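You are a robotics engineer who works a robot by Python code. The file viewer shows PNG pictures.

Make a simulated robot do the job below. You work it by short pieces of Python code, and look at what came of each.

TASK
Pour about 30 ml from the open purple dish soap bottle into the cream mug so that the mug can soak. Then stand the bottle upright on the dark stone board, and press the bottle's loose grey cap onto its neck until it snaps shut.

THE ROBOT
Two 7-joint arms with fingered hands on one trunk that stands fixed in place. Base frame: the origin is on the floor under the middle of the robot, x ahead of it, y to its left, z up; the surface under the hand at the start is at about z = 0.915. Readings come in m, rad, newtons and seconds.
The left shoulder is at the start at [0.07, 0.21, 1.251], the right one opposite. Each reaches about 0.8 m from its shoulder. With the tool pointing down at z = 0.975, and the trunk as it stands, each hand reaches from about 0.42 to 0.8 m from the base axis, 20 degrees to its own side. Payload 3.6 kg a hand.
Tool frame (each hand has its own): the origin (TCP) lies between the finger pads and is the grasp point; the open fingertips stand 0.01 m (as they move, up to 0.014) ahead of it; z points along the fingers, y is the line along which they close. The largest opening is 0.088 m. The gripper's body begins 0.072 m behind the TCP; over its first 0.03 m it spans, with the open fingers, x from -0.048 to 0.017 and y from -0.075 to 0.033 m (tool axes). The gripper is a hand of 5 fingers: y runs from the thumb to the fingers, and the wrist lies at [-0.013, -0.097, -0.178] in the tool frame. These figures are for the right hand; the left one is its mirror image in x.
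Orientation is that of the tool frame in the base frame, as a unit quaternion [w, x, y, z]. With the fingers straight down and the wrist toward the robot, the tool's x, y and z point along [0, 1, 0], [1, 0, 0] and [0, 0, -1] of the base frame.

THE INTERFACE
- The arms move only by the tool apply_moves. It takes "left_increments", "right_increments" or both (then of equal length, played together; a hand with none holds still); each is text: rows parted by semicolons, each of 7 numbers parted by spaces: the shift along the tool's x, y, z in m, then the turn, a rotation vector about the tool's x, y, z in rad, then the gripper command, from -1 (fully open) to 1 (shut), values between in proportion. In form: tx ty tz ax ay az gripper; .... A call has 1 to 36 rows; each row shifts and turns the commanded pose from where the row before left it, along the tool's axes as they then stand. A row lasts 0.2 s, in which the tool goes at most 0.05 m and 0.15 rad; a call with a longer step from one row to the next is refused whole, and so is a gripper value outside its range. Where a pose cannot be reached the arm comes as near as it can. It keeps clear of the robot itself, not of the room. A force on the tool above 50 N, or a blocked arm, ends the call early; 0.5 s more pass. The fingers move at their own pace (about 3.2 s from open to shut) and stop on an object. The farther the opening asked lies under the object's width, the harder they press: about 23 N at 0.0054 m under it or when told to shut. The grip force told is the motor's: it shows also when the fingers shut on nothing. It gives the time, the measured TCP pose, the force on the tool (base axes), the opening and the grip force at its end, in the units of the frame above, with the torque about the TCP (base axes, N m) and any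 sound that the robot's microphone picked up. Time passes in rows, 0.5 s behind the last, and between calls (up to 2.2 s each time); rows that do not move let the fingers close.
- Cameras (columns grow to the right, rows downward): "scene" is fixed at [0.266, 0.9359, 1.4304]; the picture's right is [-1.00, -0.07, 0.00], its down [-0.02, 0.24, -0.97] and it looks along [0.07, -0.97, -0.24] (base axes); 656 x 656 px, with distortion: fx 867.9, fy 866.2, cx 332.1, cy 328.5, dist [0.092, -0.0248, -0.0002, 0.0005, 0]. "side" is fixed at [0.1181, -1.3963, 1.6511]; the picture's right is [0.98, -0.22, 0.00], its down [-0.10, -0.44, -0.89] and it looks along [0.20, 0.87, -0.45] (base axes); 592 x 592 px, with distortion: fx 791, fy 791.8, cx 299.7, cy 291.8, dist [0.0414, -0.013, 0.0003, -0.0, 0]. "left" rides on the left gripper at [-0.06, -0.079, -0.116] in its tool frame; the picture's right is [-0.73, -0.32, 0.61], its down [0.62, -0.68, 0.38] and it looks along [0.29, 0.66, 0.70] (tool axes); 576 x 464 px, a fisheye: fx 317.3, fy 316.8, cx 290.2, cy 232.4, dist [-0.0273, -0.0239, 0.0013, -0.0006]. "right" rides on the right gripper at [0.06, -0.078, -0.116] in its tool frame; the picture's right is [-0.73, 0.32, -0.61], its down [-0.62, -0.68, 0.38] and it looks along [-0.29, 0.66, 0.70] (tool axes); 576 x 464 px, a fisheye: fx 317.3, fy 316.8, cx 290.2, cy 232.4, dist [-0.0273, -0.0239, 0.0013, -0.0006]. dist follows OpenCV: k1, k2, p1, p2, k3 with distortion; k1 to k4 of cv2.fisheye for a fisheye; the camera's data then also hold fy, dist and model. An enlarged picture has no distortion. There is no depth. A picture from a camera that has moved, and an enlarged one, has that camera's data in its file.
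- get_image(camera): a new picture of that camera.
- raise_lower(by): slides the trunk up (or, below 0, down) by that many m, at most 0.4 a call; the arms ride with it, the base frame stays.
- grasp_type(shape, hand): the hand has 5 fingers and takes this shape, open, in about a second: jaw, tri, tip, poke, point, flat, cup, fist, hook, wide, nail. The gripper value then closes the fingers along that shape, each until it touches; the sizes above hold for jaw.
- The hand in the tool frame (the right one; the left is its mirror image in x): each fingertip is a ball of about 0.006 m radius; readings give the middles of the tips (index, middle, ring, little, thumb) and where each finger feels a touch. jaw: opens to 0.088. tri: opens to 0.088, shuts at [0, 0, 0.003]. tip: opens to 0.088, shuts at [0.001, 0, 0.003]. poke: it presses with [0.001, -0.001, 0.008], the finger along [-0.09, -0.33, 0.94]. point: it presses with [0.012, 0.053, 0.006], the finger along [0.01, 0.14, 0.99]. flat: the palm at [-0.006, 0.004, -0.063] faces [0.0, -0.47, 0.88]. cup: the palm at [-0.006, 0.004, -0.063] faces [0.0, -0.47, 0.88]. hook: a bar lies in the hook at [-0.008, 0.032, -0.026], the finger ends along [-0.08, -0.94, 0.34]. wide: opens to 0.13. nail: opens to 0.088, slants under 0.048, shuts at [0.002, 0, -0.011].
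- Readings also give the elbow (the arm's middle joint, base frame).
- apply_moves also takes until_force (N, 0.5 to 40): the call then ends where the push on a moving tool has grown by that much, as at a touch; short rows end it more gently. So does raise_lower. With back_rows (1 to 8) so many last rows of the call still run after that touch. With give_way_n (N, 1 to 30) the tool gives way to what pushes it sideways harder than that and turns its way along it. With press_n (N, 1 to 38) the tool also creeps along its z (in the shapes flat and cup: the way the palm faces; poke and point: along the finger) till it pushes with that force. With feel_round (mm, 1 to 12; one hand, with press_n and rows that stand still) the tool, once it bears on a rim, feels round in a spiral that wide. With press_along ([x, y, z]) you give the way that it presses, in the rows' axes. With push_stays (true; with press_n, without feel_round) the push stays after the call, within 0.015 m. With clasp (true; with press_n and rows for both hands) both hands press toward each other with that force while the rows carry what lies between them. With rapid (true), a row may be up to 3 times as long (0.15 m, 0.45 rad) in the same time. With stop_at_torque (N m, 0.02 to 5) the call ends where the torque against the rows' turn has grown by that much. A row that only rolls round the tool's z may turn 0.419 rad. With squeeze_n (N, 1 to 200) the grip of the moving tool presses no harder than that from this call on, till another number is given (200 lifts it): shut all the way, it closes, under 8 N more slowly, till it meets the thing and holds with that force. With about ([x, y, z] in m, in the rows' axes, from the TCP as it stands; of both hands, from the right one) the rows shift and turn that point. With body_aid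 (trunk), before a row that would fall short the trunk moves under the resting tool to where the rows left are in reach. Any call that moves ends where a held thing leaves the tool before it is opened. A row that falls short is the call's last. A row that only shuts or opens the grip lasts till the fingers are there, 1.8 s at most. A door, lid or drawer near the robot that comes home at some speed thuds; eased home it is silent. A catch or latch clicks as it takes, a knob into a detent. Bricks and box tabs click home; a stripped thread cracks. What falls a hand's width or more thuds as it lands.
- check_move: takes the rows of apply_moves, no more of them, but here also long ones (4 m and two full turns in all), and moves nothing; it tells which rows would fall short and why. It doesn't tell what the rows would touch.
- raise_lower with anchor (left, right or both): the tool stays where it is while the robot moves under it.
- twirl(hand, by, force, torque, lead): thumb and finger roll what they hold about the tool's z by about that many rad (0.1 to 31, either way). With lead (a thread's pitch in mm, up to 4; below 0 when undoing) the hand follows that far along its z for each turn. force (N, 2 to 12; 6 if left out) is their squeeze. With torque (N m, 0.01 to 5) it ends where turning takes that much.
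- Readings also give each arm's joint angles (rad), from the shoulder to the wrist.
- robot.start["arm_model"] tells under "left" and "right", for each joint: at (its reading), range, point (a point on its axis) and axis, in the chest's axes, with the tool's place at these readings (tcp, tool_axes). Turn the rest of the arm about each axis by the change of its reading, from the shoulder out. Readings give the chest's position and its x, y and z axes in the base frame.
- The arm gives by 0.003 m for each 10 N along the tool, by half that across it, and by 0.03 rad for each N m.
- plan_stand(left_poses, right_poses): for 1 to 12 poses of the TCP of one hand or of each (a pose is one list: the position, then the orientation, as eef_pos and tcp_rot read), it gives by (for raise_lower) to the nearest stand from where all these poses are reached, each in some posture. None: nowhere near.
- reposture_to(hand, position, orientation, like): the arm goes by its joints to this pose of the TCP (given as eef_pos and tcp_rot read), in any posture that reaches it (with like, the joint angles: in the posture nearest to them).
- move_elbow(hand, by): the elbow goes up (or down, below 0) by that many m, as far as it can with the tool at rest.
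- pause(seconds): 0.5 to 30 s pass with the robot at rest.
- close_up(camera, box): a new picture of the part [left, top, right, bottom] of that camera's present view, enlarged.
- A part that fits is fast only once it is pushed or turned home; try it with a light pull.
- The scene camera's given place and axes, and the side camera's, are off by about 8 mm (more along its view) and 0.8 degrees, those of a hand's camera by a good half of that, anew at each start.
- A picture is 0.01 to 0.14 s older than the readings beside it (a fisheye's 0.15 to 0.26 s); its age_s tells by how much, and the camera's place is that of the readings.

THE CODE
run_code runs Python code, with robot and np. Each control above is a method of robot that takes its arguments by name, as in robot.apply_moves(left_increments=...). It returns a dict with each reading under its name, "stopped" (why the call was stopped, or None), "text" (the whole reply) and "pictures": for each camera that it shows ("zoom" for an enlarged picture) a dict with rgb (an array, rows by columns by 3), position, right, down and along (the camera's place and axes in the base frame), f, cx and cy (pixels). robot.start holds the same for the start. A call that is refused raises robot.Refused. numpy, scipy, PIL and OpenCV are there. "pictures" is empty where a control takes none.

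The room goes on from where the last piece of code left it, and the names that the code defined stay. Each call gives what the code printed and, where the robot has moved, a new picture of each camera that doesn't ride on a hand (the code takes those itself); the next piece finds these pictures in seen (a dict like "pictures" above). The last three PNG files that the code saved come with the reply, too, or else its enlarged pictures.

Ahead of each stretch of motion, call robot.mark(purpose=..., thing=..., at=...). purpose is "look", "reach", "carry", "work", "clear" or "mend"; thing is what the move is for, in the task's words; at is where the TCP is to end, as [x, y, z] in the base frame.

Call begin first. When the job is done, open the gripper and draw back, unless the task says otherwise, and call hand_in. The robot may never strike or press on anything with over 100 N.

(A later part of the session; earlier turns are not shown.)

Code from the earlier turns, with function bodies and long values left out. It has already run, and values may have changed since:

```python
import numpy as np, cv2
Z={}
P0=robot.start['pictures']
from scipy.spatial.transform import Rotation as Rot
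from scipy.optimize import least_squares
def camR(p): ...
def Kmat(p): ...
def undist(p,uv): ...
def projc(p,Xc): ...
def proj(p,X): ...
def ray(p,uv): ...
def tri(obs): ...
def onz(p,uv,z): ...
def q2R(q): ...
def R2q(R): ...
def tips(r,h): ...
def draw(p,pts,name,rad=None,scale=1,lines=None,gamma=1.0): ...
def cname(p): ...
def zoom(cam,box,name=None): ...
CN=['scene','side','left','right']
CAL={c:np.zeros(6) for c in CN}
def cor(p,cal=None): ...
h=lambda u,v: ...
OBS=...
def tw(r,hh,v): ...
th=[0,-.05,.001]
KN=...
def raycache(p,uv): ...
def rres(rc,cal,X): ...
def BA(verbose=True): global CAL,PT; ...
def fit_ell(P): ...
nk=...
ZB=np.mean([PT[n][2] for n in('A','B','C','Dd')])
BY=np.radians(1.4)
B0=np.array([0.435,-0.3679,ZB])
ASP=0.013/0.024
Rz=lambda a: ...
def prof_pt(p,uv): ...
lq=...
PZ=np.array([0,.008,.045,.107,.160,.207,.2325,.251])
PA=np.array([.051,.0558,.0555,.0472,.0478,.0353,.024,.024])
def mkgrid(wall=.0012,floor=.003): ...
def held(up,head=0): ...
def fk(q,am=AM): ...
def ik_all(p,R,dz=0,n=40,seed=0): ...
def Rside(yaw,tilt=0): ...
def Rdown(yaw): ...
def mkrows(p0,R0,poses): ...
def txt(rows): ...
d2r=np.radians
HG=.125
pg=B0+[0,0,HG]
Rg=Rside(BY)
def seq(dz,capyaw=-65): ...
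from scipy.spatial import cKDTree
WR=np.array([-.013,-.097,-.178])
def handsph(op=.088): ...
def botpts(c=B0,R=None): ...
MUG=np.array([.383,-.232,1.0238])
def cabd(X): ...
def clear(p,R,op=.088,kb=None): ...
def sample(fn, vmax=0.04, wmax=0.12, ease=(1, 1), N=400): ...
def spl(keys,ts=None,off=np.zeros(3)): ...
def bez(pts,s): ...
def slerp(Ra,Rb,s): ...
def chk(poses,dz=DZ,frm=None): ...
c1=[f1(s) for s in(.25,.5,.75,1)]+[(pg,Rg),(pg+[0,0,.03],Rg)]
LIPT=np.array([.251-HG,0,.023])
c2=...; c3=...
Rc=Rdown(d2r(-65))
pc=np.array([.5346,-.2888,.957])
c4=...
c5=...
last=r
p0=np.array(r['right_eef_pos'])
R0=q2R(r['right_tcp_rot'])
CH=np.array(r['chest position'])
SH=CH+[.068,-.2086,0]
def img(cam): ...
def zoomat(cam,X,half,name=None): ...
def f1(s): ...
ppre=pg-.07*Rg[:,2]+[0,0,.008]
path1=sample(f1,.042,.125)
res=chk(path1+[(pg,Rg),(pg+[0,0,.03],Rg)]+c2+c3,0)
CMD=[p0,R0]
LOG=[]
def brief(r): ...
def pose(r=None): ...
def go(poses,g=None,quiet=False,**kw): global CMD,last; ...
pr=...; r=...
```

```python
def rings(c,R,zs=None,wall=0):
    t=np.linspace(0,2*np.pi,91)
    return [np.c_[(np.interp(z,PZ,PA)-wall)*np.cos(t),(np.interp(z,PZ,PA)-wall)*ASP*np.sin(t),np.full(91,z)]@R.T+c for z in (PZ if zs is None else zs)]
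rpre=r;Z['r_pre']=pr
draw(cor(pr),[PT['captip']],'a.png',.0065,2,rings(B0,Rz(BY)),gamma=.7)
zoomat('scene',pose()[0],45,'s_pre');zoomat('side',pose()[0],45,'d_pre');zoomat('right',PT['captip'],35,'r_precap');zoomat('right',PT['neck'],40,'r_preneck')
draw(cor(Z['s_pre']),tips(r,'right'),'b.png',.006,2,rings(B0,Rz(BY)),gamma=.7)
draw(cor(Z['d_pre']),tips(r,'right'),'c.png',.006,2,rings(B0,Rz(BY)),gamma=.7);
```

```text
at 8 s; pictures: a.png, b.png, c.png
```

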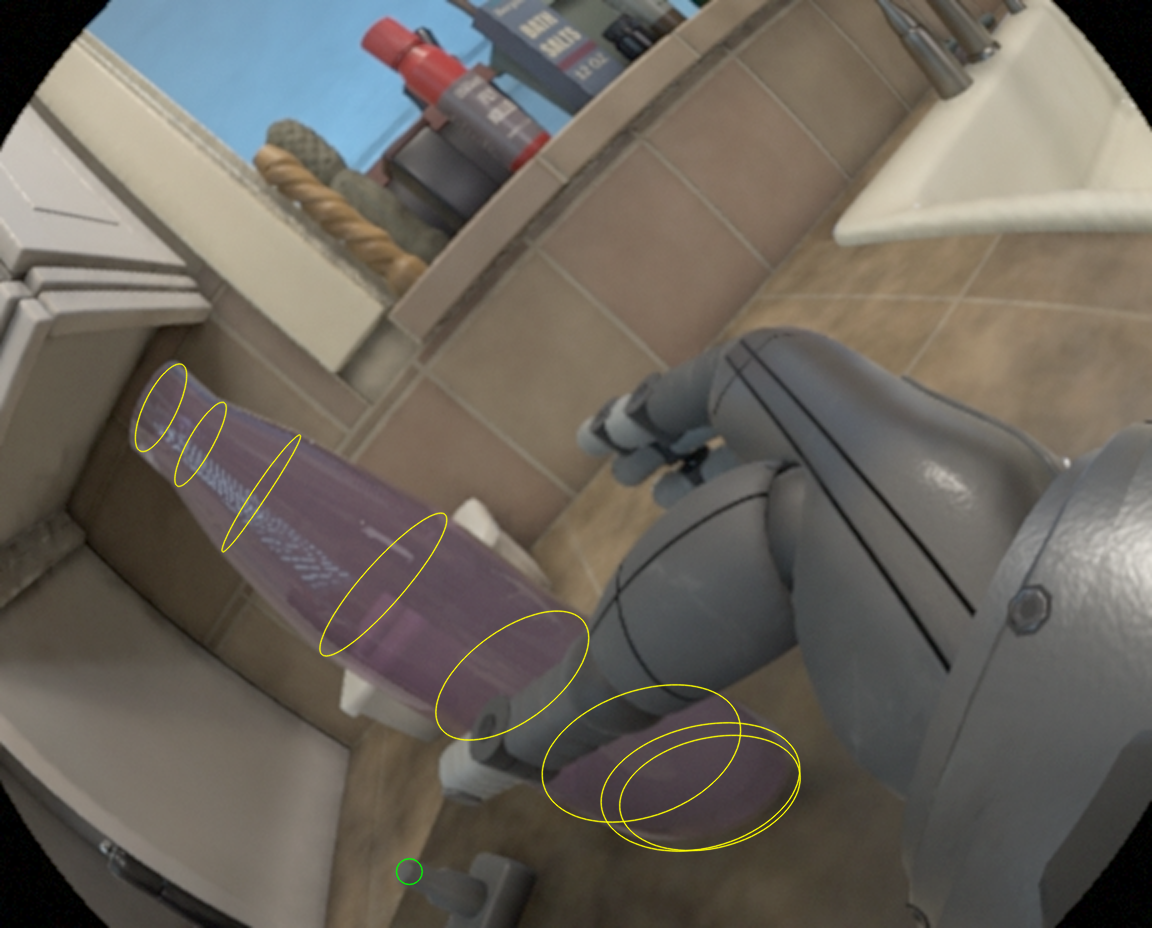

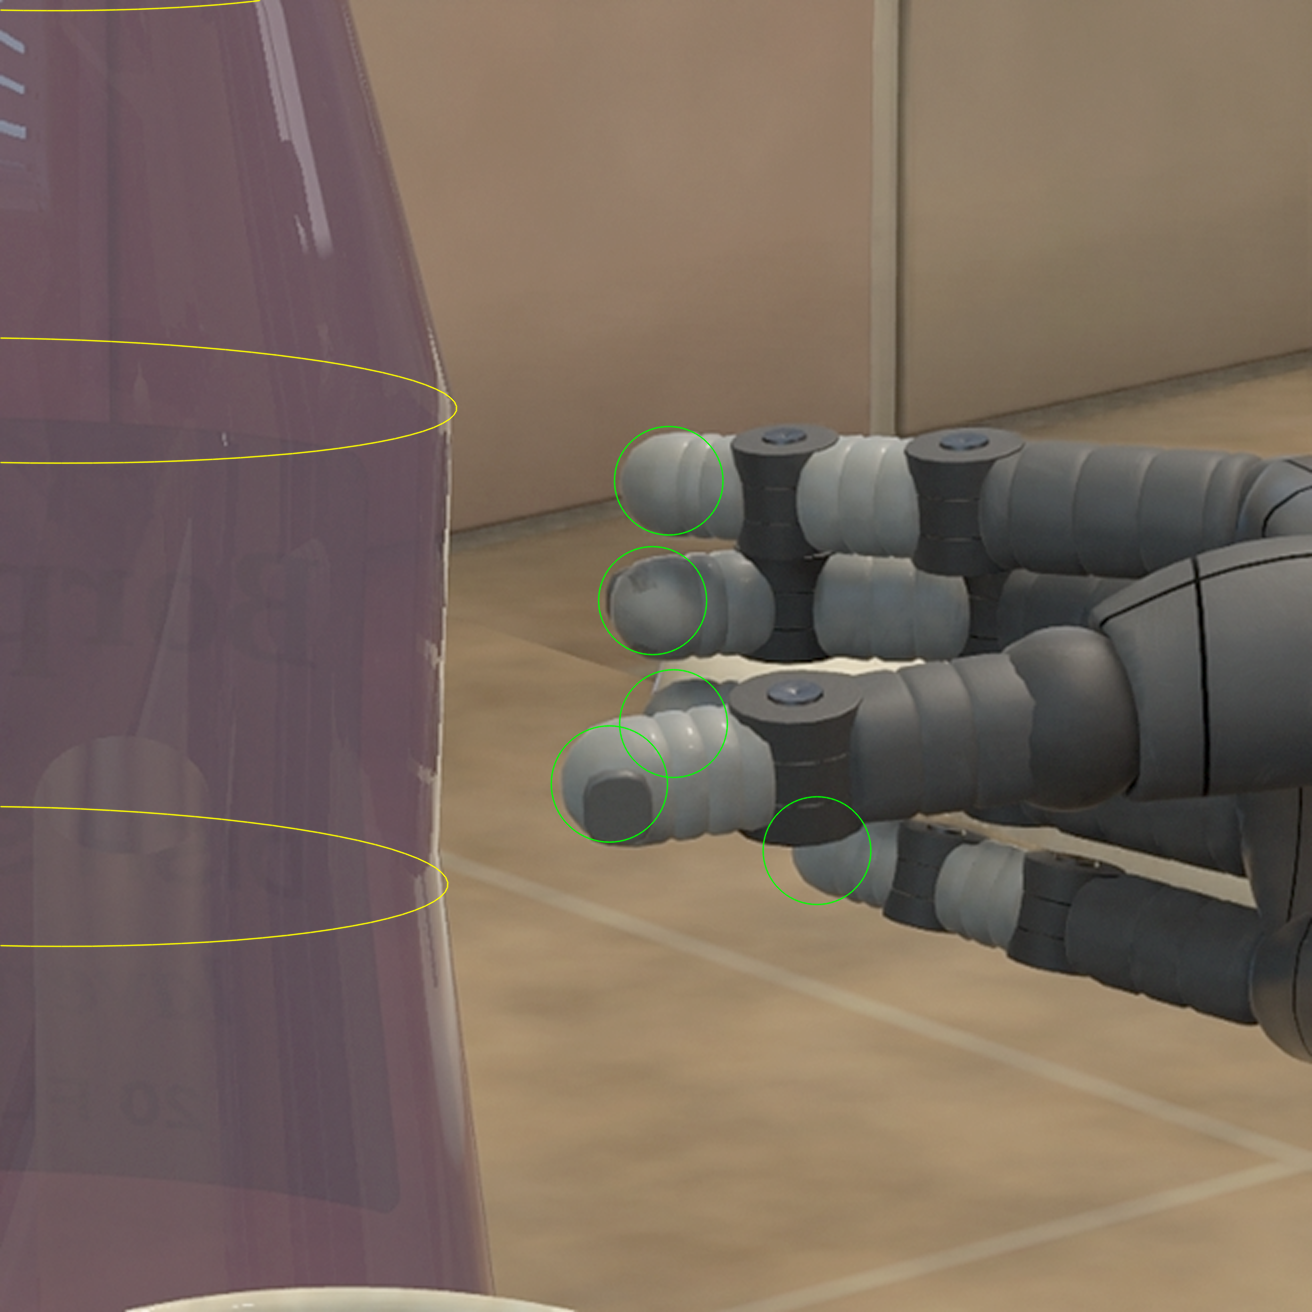

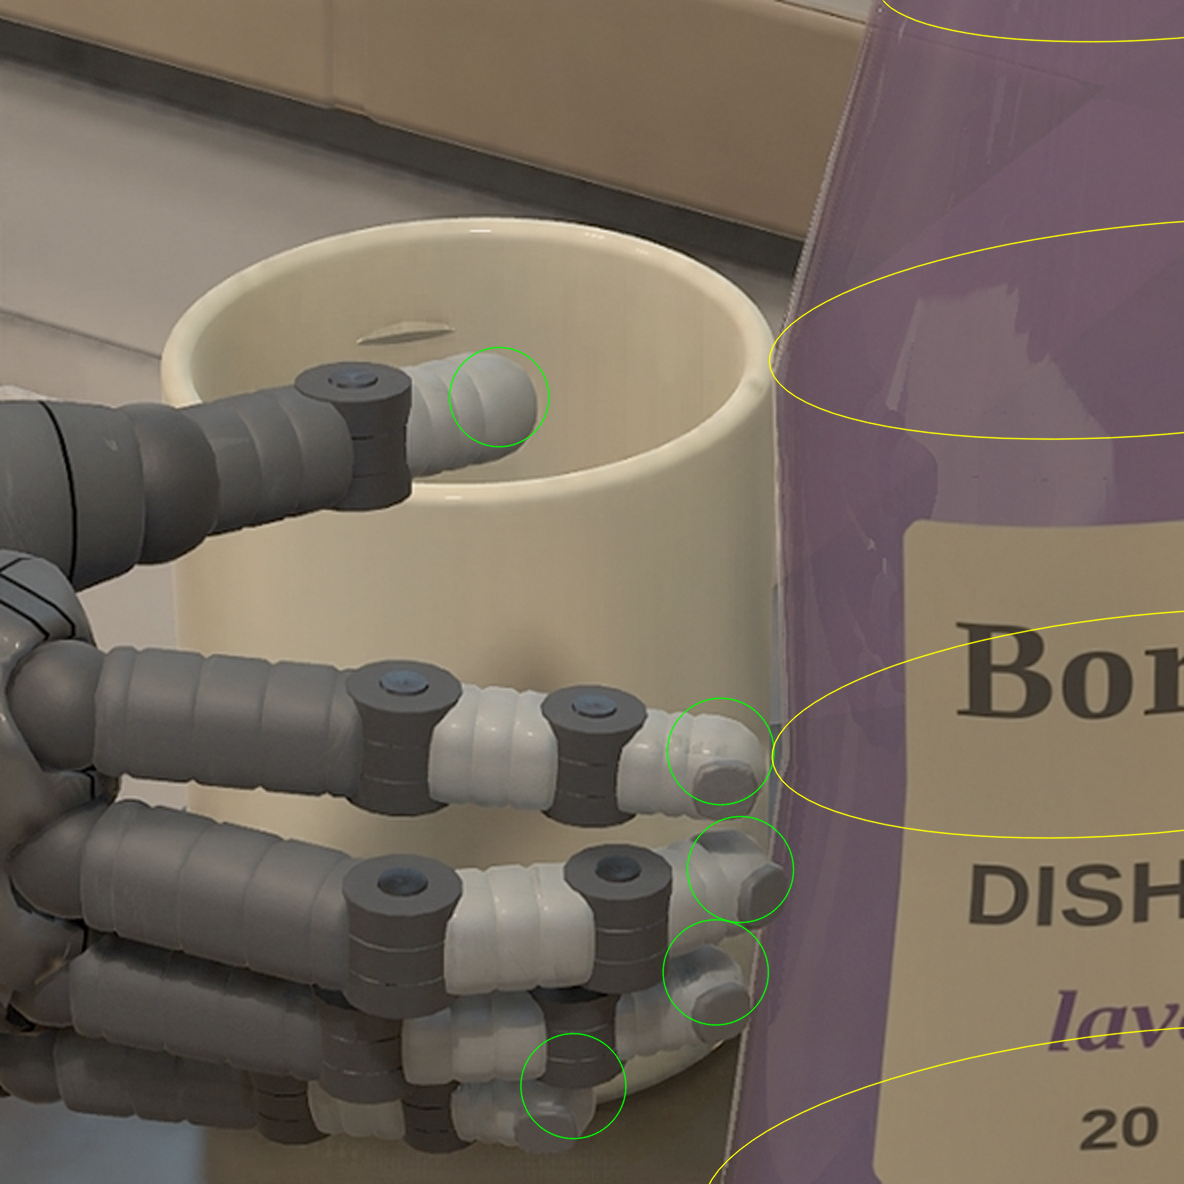

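```python
zoomat('right',B0+[0,0,.02],75,'r_prefoot')
draw(cor(Z['r_precap']),[PT['captip']],'a.png',None,2,gamma=.6)
draw(cor(Z['r_preneck']),[PT['neck']],'b.png',None,2,rings(B0,Rz(BY),[.251]),gamma=.6)
draw(cor(Z['r_prefoot']),None,'c.png',None,2,rings(B0,Rz(BY),[0,.008]),gamma=.6);
```

```text
at 8 s; pictures: a.png, b.png, c.png
```

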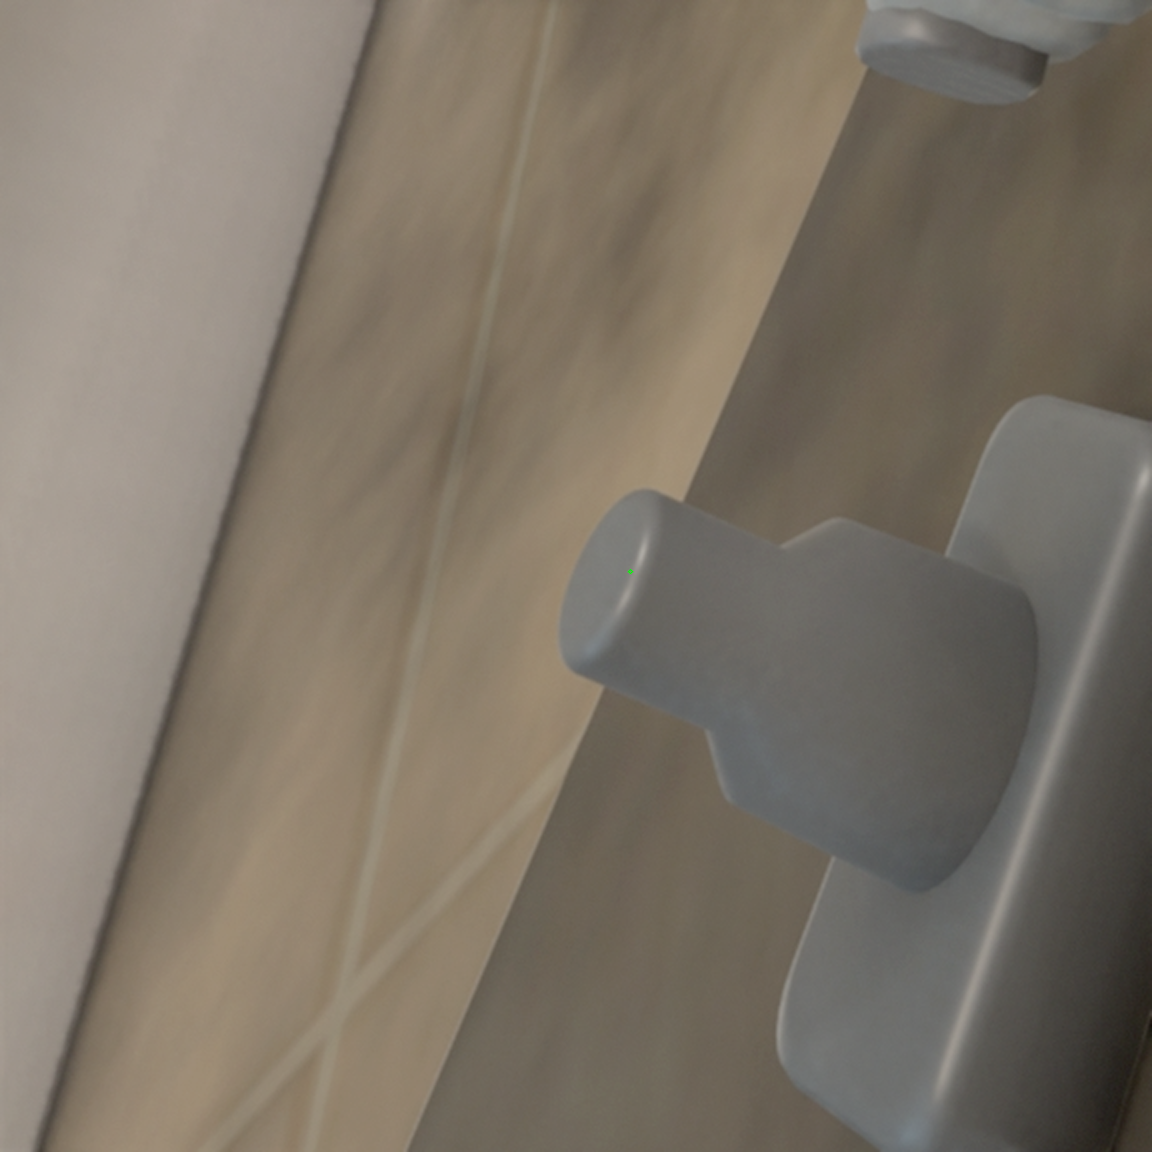

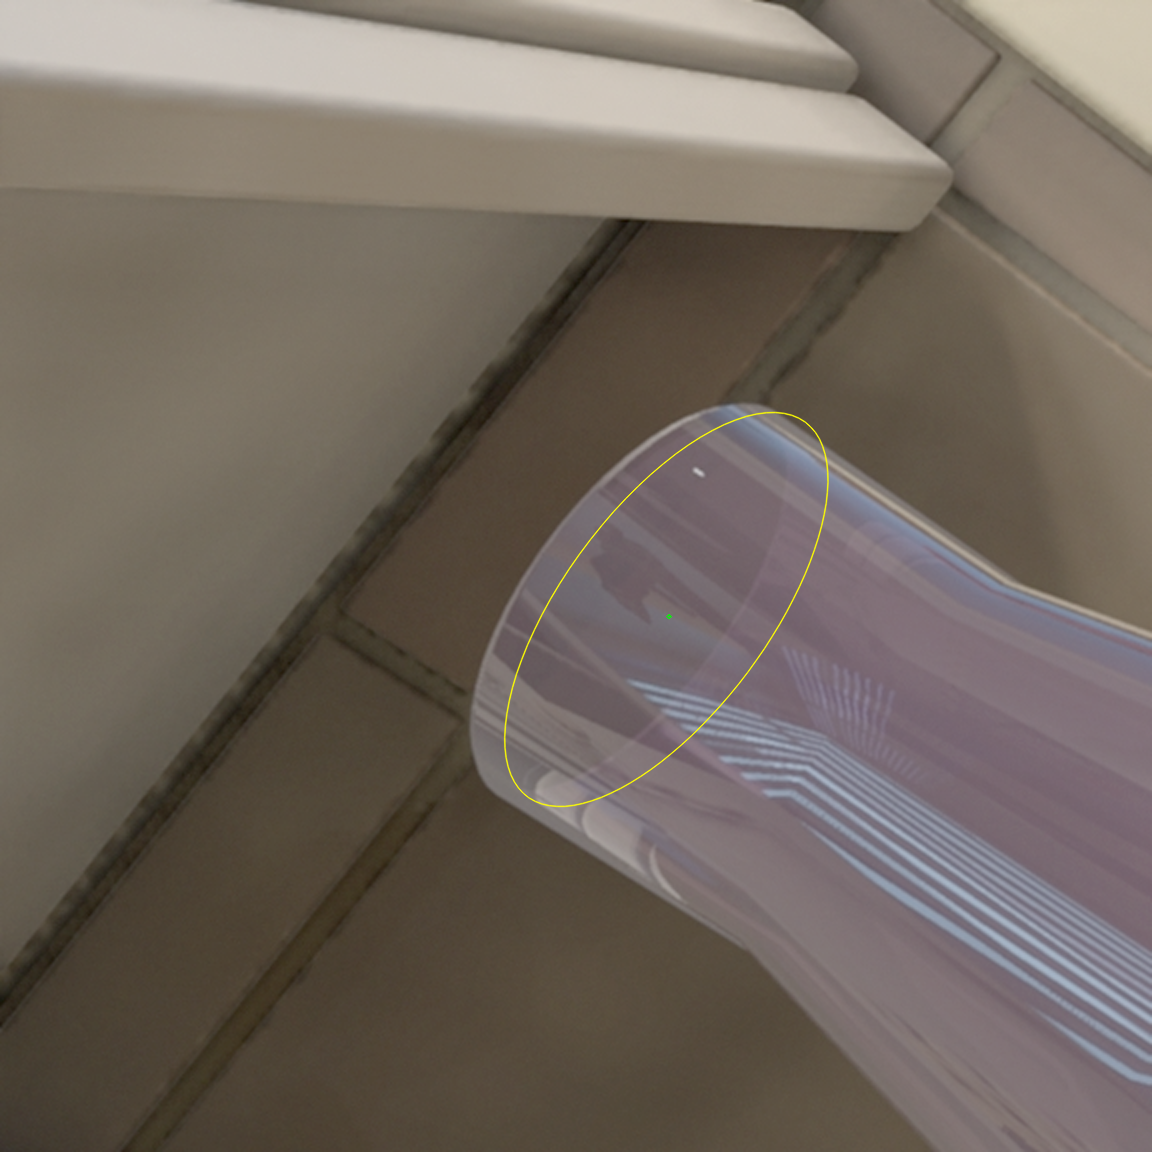

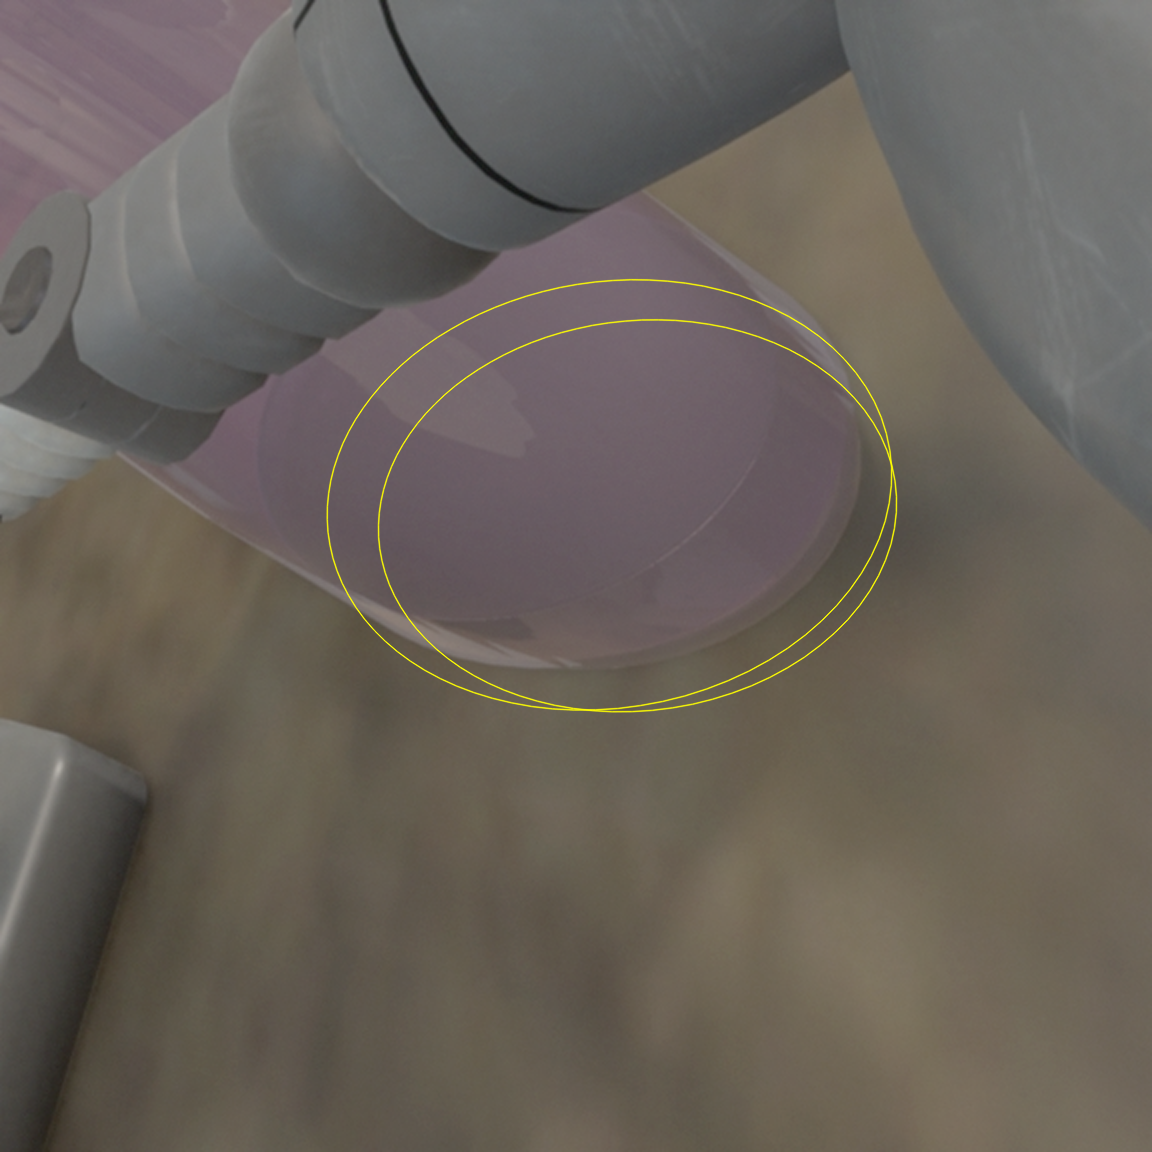

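```python
OBS['captip'].append((Z['r_precap'],h(603,578),.0008));OBS['neck'].append((Z['r_preneck'],h(635,605),.0008))
lr=[h(*a) for a in[(257,450),(275,375),(280,530),(345,590),(440,620),(540,612),(640,577),(720,510),(770,420)]]
el,_=fit_ell([onz(cor(Z['r_prefoot']),a,ZB+.022) for a in lr]);print(el,_)
OBS['liq']=[(Z['d_bot'],proj(cor(Z['d_bot']),[.4376,-.3676,ZB+.02])[0],.0005),(Z['r_prefoot'],proj(cor(Z['r_prefoot']),[el[0],el[1],ZB+.022])[0],.001),(Z['s_bot'],h(636,1149),.001)]
KN+=[(Z['s_pre'],h(619,785),tw(rpre,'right',th),.0008),(Z['s_pre'],h(672,485),tw(rpre,'right',[.005,.049,.002]),.0008),(Z['d_pre'],h(488,404),tw(rpre,'right',th),.0008),(Z['d_pre'],h(711,764),tw(rpre,'right',[.005,.049,.002]),.0008)]
import inspect
def BA(verbose=True,lev=.003):
    global CAL,PT
    names=list(OBS); X0=np.array([tri([(cor(p),uv) for p,uv,s in OBS[n]])[0] for n in names])
    oc={n:[(raycache(p,uv),s) for p,uv,s in OBS[n]] for n in names}; kc=[(raycache(p,uv),X,s) for p,uv,X,s in KN]
    def f(x):
        cal={c:x[6*i:6*i+6] for i,c in enumerate(CN)}; X=dict(zip(names,x[24:].reshape(-1,3))); r=[]
        for c in CN:
            k=1 if c in('scene','side') else .55
            r+=list(cal[c]/(k*np.array([.005,.005,.009,.008,.008,.008])))
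        for n in names:
            for rc,s in oc[n]: r+=list(rres(rc,cal,X[n])/s)
        for rc,Xk,s in kc: r+=list(rres(rc,cal,Xk)/s)
        zs=np.array([X[n][2] for n in('A','B','C','Dd')]); r+=list((zs-zs.mean())/lev)
        return np.array(r)
    so=least_squares(f,np.r_[np.concatenate([CAL[c] for c in CN]),X0.ravel()])
    x=so.x; CAL={c:x[6*i:6*i+6] for i,c in enumerate(CN)}; PT=dict(zip(names,x[24:].reshape(-1,3)))
    sd=np.sqrt(np.diag(np.linalg.inv(so.jac.T@so.jac)))
    if verbose:
        print('cost',2*so.cost,len(so.fun)-len(x))
        for c in CN: print(c,CAL[c])
        for i,n in enumerate(names): print(n,PT[n],'sd',sd[24+3*i:27+3*i],np.array([np.round(1000*np.linalg.norm(rres(rc,CAL,PT[n])),1) for rc,s in oc[n]]))
        print(np.array([np.round(1000*rres(rc,CAL,X),1) for rc,X,s in kc]).T)
BA()
print(fit_ell([onz(cor(Z['r_neck']),a,PT['neck'][2]) for a in nk]),fit_ell([onz(cor(Z['d_bot']),a,PT['liq'][2]) for a in lq]))
```

```text
[ 0.442  -0.3728  0.0549  0.0304  0.0065] 0.00019461916907535605
cost 52.09668549665287 68
scene [ 0.0063 -0.0012  0.0088 -0.0043 -0.0141 -0.0084]
side [-0.0014 -0.0017 -0.0042 -0.0084 -0.003   0.0041]
left [-0.0026  0.0029  0.0086 -0.0002 -0.0025 -0.0029]
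right [ 0.0038 -0.0012  0.0001 -0.0057 -0.0064  0.0043]
captip [ 0.5364 -0.2891  0.9933] sd [0.0006 0.0006 0.0006] [0.1 0.1 0.1 0.1 0.2]
A [ 0.6552 -0.1634  0.9307] sd [0.0011 0.0011 0.0011] [0.9 0.8 4.7 0.8]
B [ 0.6681 -0.4602  0.9359] sd [0.001 0.001 0.001] [0.5 0.6 2.5 0.2]
C [ 0.2699 -0.4756  0.9319] sd [0.0008 0.0013 0.001 ] [0.8 0.5 2.8]
Dd [ 0.2567 -0.1802  0.9268] sd [0.0009 0.0016 0.0011] [0.4 0.7 1.9]
neck [ 0.4358 -0.3681  1.1829] sd [0.0004 0.0005 0.0004] [0.1 0.1 0.1 0.5]
mug [ 0.3848 -0.2324  1.0239] sd [0.0006 0.0008 0.0007] [0.2 0.3 0.2 0.4]
liq [ 0.4389 -0.3722  0.9544] sd [0.0007 0.0009 0.0008] [0.2 0.5 0.6]
[[-0.9  0.3 -0.1  0.2 -1.  -0.   0.3  1.3 -0.4 -0.8 -0.5  0.1  0.4 -0.2]
 [ 0.2  0.1  0.   0.6  0.8 -0.2  0.3  0.3 -0.8 -0.1 -0.2 -0.6 -0.1  0. ]]
(array([ 0.4359, -0.3681,  0.0239,  0.013 ,  0.0252]), np.float64(0.0002928686162913496)) (array([ 0.4387, -0.3723,  0.0547,  0.0292,  0.0638]), np.float64(0.0007247244812449578))
at 8 s; pictures: none, as the robot has not moved
```

```python
def vlines(p,minlen=60):
    g=cv2.cvtColor(p['rgb'],cv2.COLOR_RGB2GRAY);ls=cv2.createLineSegmentDetector().detect(g)[0];out=[];q=cor(p);im=p['rgb'].copy()
    for l in ls.reshape(-1,4):
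        ln=np.hypot(l[0]-l[2],l[1]-l[3])
        if ln<minlen: continue
        n=np.cross(ray(q,l[:2])[1],ray(q,l[2:])[1]);n/=np.linalg.norm(n)
        if n@q['right']<0:n=-n
        if abs(n[2])<.05: out.append(np.r_[l,ln,n])
    return np.array(out)
for p in (P0['scene'],P0['side']):
    print(np.round(vlines(p),4))
bp=np.array([PT[n] for n in('A','B','C','Dd')]);co=np.linalg.lstsq(np.c_[bp[:,:2],np.ones(4)],bp[:,2],rcond=None)[0];print(co)
```

```text
[[654.5604  63.1438 648.3381 124.5233  61.6941  -0.9685   0.249    0.006 ]
 [172.7596 239.3924 169.8372 178.103   61.3591  -0.9648  -0.2628   0.0023]
 [351.6335 216.8826 352.1046 154.3767  62.5076  -0.9981  -0.0617   0.0036]
 [283.3265 400.6784 284.778  463.1447  62.4831  -0.9892  -0.1461   0.0138]
 [131.962  179.3692 136.1927 243.0042  63.7754  -0.9531  -0.3026   0.0093]
 [453.3966 558.1353 456.3448 480.6048  77.5865  -0.9975   0.0706  -0.0005]
 [457.3525 561.9315 454.3283 654.4144  92.5323  -0.9973   0.0736   0.0031]
 [337.5934 463.1562 340.2021 403.0524  60.1604  -0.9976  -0.0608  -0.0344]
 [450.759  654.4222 453.7458 566.8535  87.6196  -0.9975   0.0706   0.001 ]
 [459.9854 476.8965 457.2579 554.3885  77.54    -0.9973   0.0732   0.0031]
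 [206.6758  74.3811 204.4354   0.6232  73.7919  -0.9756  -0.2197  -0.0067]
 [349.375  323.125  349.375  250.625   72.5     -0.9978  -0.0651   0.0099]
 [168.2098   0.6209 173.1692 103.1229 102.6219  -0.9668  -0.2555   0.0005]
 [307.5354 654.3759 307.3589 539.3743 115.0018  -0.9936  -0.1129   0.0002]
 [641.9915  59.3854 636.4066 121.9448  62.8082  -0.9713   0.2374   0.0141]
 [650.2023 654.4362 654.6432 594.3948  60.2054  -0.9557   0.2941   0.0115]
 [594.488  631.883  601.2985 535.6727  96.4511  -0.9712   0.2382   0.0031]
 [170.6625 103.1232 165.7002   0.6214 102.6219  -0.9661  -0.2581  -0.0003]
 [603.981  534.4348 599.5313 598.1359  63.8563  -0.9708   0.2399   0.0053]
 [116.8682 266.8755 111.6204 188.142   78.9082  -0.9463  -0.3233   0.0038]
 [311.7011 536.8729 311.8717 624.375   87.5022  -0.9941  -0.1082   0.0015]
 [638.7334 146.8056 649.0135  51.8359  95.5245  -0.9702   0.2423  -0.0031]
 [465.0918 303.1256 465.0601 210.6252  92.5004  -0.9971   0.062    0.0447]
 [ 32.8107  21.9056  39.2546  88.1367  66.5439  -0.9232  -0.3844   0.0061]
 [346.875  258.125  346.875  321.875   63.75    -0.9977  -0.0679   0.0091]
 [459.2059 231.8659 454.5353 318.2013  86.4617  -0.9979   0.0632  -0.011 ]
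 [464.5791 191.8807 462.2675 274.386   82.5376  -0.9978   0.0641   0.0171]]
[[439.3578 104.2716 431.8033 196.8692  92.9052   0.9232  -0.3842  -0.0035]
 [525.7638 159.2275 505.9913 308.1736 150.2528   0.8749  -0.4842  -0.0009]
 [436.2743 191.9262 444.9562  81.9209 110.3474   0.9219  -0.3874   0.0015]
 [ 43.9653 241.5328  74.4736 427.9042 188.8519   0.993    0.1183  -0.0016]
 [477.7405   0.5876 466.7856 113.1163 113.0607   0.9098  -0.4151  -0.0009]
 [ 19.4314 396.6224  43.1635 519.3676 125.0183   0.9832   0.1824  -0.0022]
 [ 17.0934 156.8396  29.2674 231.8925  76.0338   0.9915   0.129   -0.0138]
 [ 52.1701 510.5699  30.6695 395.3834 117.176    0.9857   0.1685  -0.0014]
 [442.0644 191.9967 450.207   95.6954  96.645    0.9187  -0.3949  -0.0004]
 [ 25.6572 531.8684   2.959  420.9147 113.2517   0.9782   0.2076  -0.0044]
 [507.4379  79.4416 516.7596   0.6114  79.3794   0.8908  -0.4543   0.0007]
 [519.8231   0.5272 510.5139  76.8615  76.8998   0.8892  -0.4576  -0.0013]
 [ 76.8081 490.6364  54.6199 360.7968 131.7219   0.9913   0.1318   0.0016]
 [ 27.8962 232.9514  48.5618 354.5132 123.3059   0.9909   0.1342  -0.0052]
 [ 52.4552 364.4865  73.4394 490.5727 127.8204   0.9912   0.1324  -0.0034]
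 [523.1767 224.382  531.6049 161.8386  63.1087   0.8717  -0.49     0.0017]]
[ 0.0106 -0.0169  0.921 ]
at 8 s; pictures: none, as the robot has not moved
```

```python
NB=np.array([-.0108,.0169,1]);NB/=np.linalg.norm(NB)
RB=Rot.from_rotvec(np.cross([0,0,1],NB)).as_matrix()
zb=lambda x,y:co[0]*x+co[1]*y+co[2]
B0=PT['neck']-.251*NB;RB0=RB@Rz(BY);MUG=PT['mug'].copy();print(B0,zb(*B0[:2]))
KB=cKDTree(botpts(B0,RB0))
Rg=RB@Rside(BY);pg=B0+HG*NB-.004*Rg[:,2]
a,Ra=CMD
path=sample(lambda s:(bez([a,pg-.03*Rg[:,2],pg],s),slerp(Ra,Rg,min(1,2*s))),.018,.1)
n=len(path);path=[(p,R,-1+.4*(i+1)/n) for i,(p,R) in enumerate(path)]
print(np.min([clear(p,R,.044*(1-g)) for p,R,g in path],axis=0))
robot.mark(purpose='reach',thing='purple dish soap bottle',at=[float(a) for a in pg])
r=go(path+[(pg,Rg,1)])
pr=img('right');draw(cor(pr),tips(r,'right'),'a.png',.006,2,rings(B0,RB0),gamma=.7)
zoom('scene',[205,265,375,435],'s_g');zoom('side',[268,233,434,399],'d_g')
draw(cor(Z['s_g']),tips(r,'right'),'b.png',.006,2,rings(B0,RB0),gamma=.7);draw(cor(Z['d_g']),tips(r,'right'),'c.png',.006,2,rings(B0,RB0),gamma=.7);
```

```text
[ 0.4385 -0.3724  0.9319] 0.9319613972990194
[0.0066 0.0299 0.0579 0.286 ]
t: 12.0
right_eef_pos: [0.4319, -0.371, 1.0597]
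right_tcp_rot: [0.0, 0.702, 0.016, 0.712]
right_force: [-0.8, -0.6, -0.6]
right_wrist_torque: [-0.01, -0.04, -0.06]
right_opening: 0.0402
right_gripper_force: 22.9
right_shape: jaw
right_fingertips: [[0.0053, 0.0268, 0.0042], [-0.0085, 0.0267, 0.0029], [-0.0229, 0.0288, 0.0003], [-0.0363, 0.0319, -0.0104], [0.0, -0.0301, 0.0036]]
right_touch: [[0.0049, 0.0246, 0.0042], [-0.0091, 0.0237, 0.003], [-0.0238, 0.0233, 0.0005], -, [0.0001, -0.0268, 0.004]]
right_joint angles: [-0.38, 0.648, -0.335, 1.874, 1.833, 1.121, 0.33]
right_elbow: [0.0003, -0.3902, 1.1502]
right joints allow a turn about the tool's z of: [1.047, -6.283]
chest position: [0.0015, -0.0019, 1.3954]
stopped None err mm [-1.2 -0.6  2.8] deg [-0.32 -0.21 -0.1 ]
at 12 s; pictures: scene, side, a.png, b.png, c.png
```

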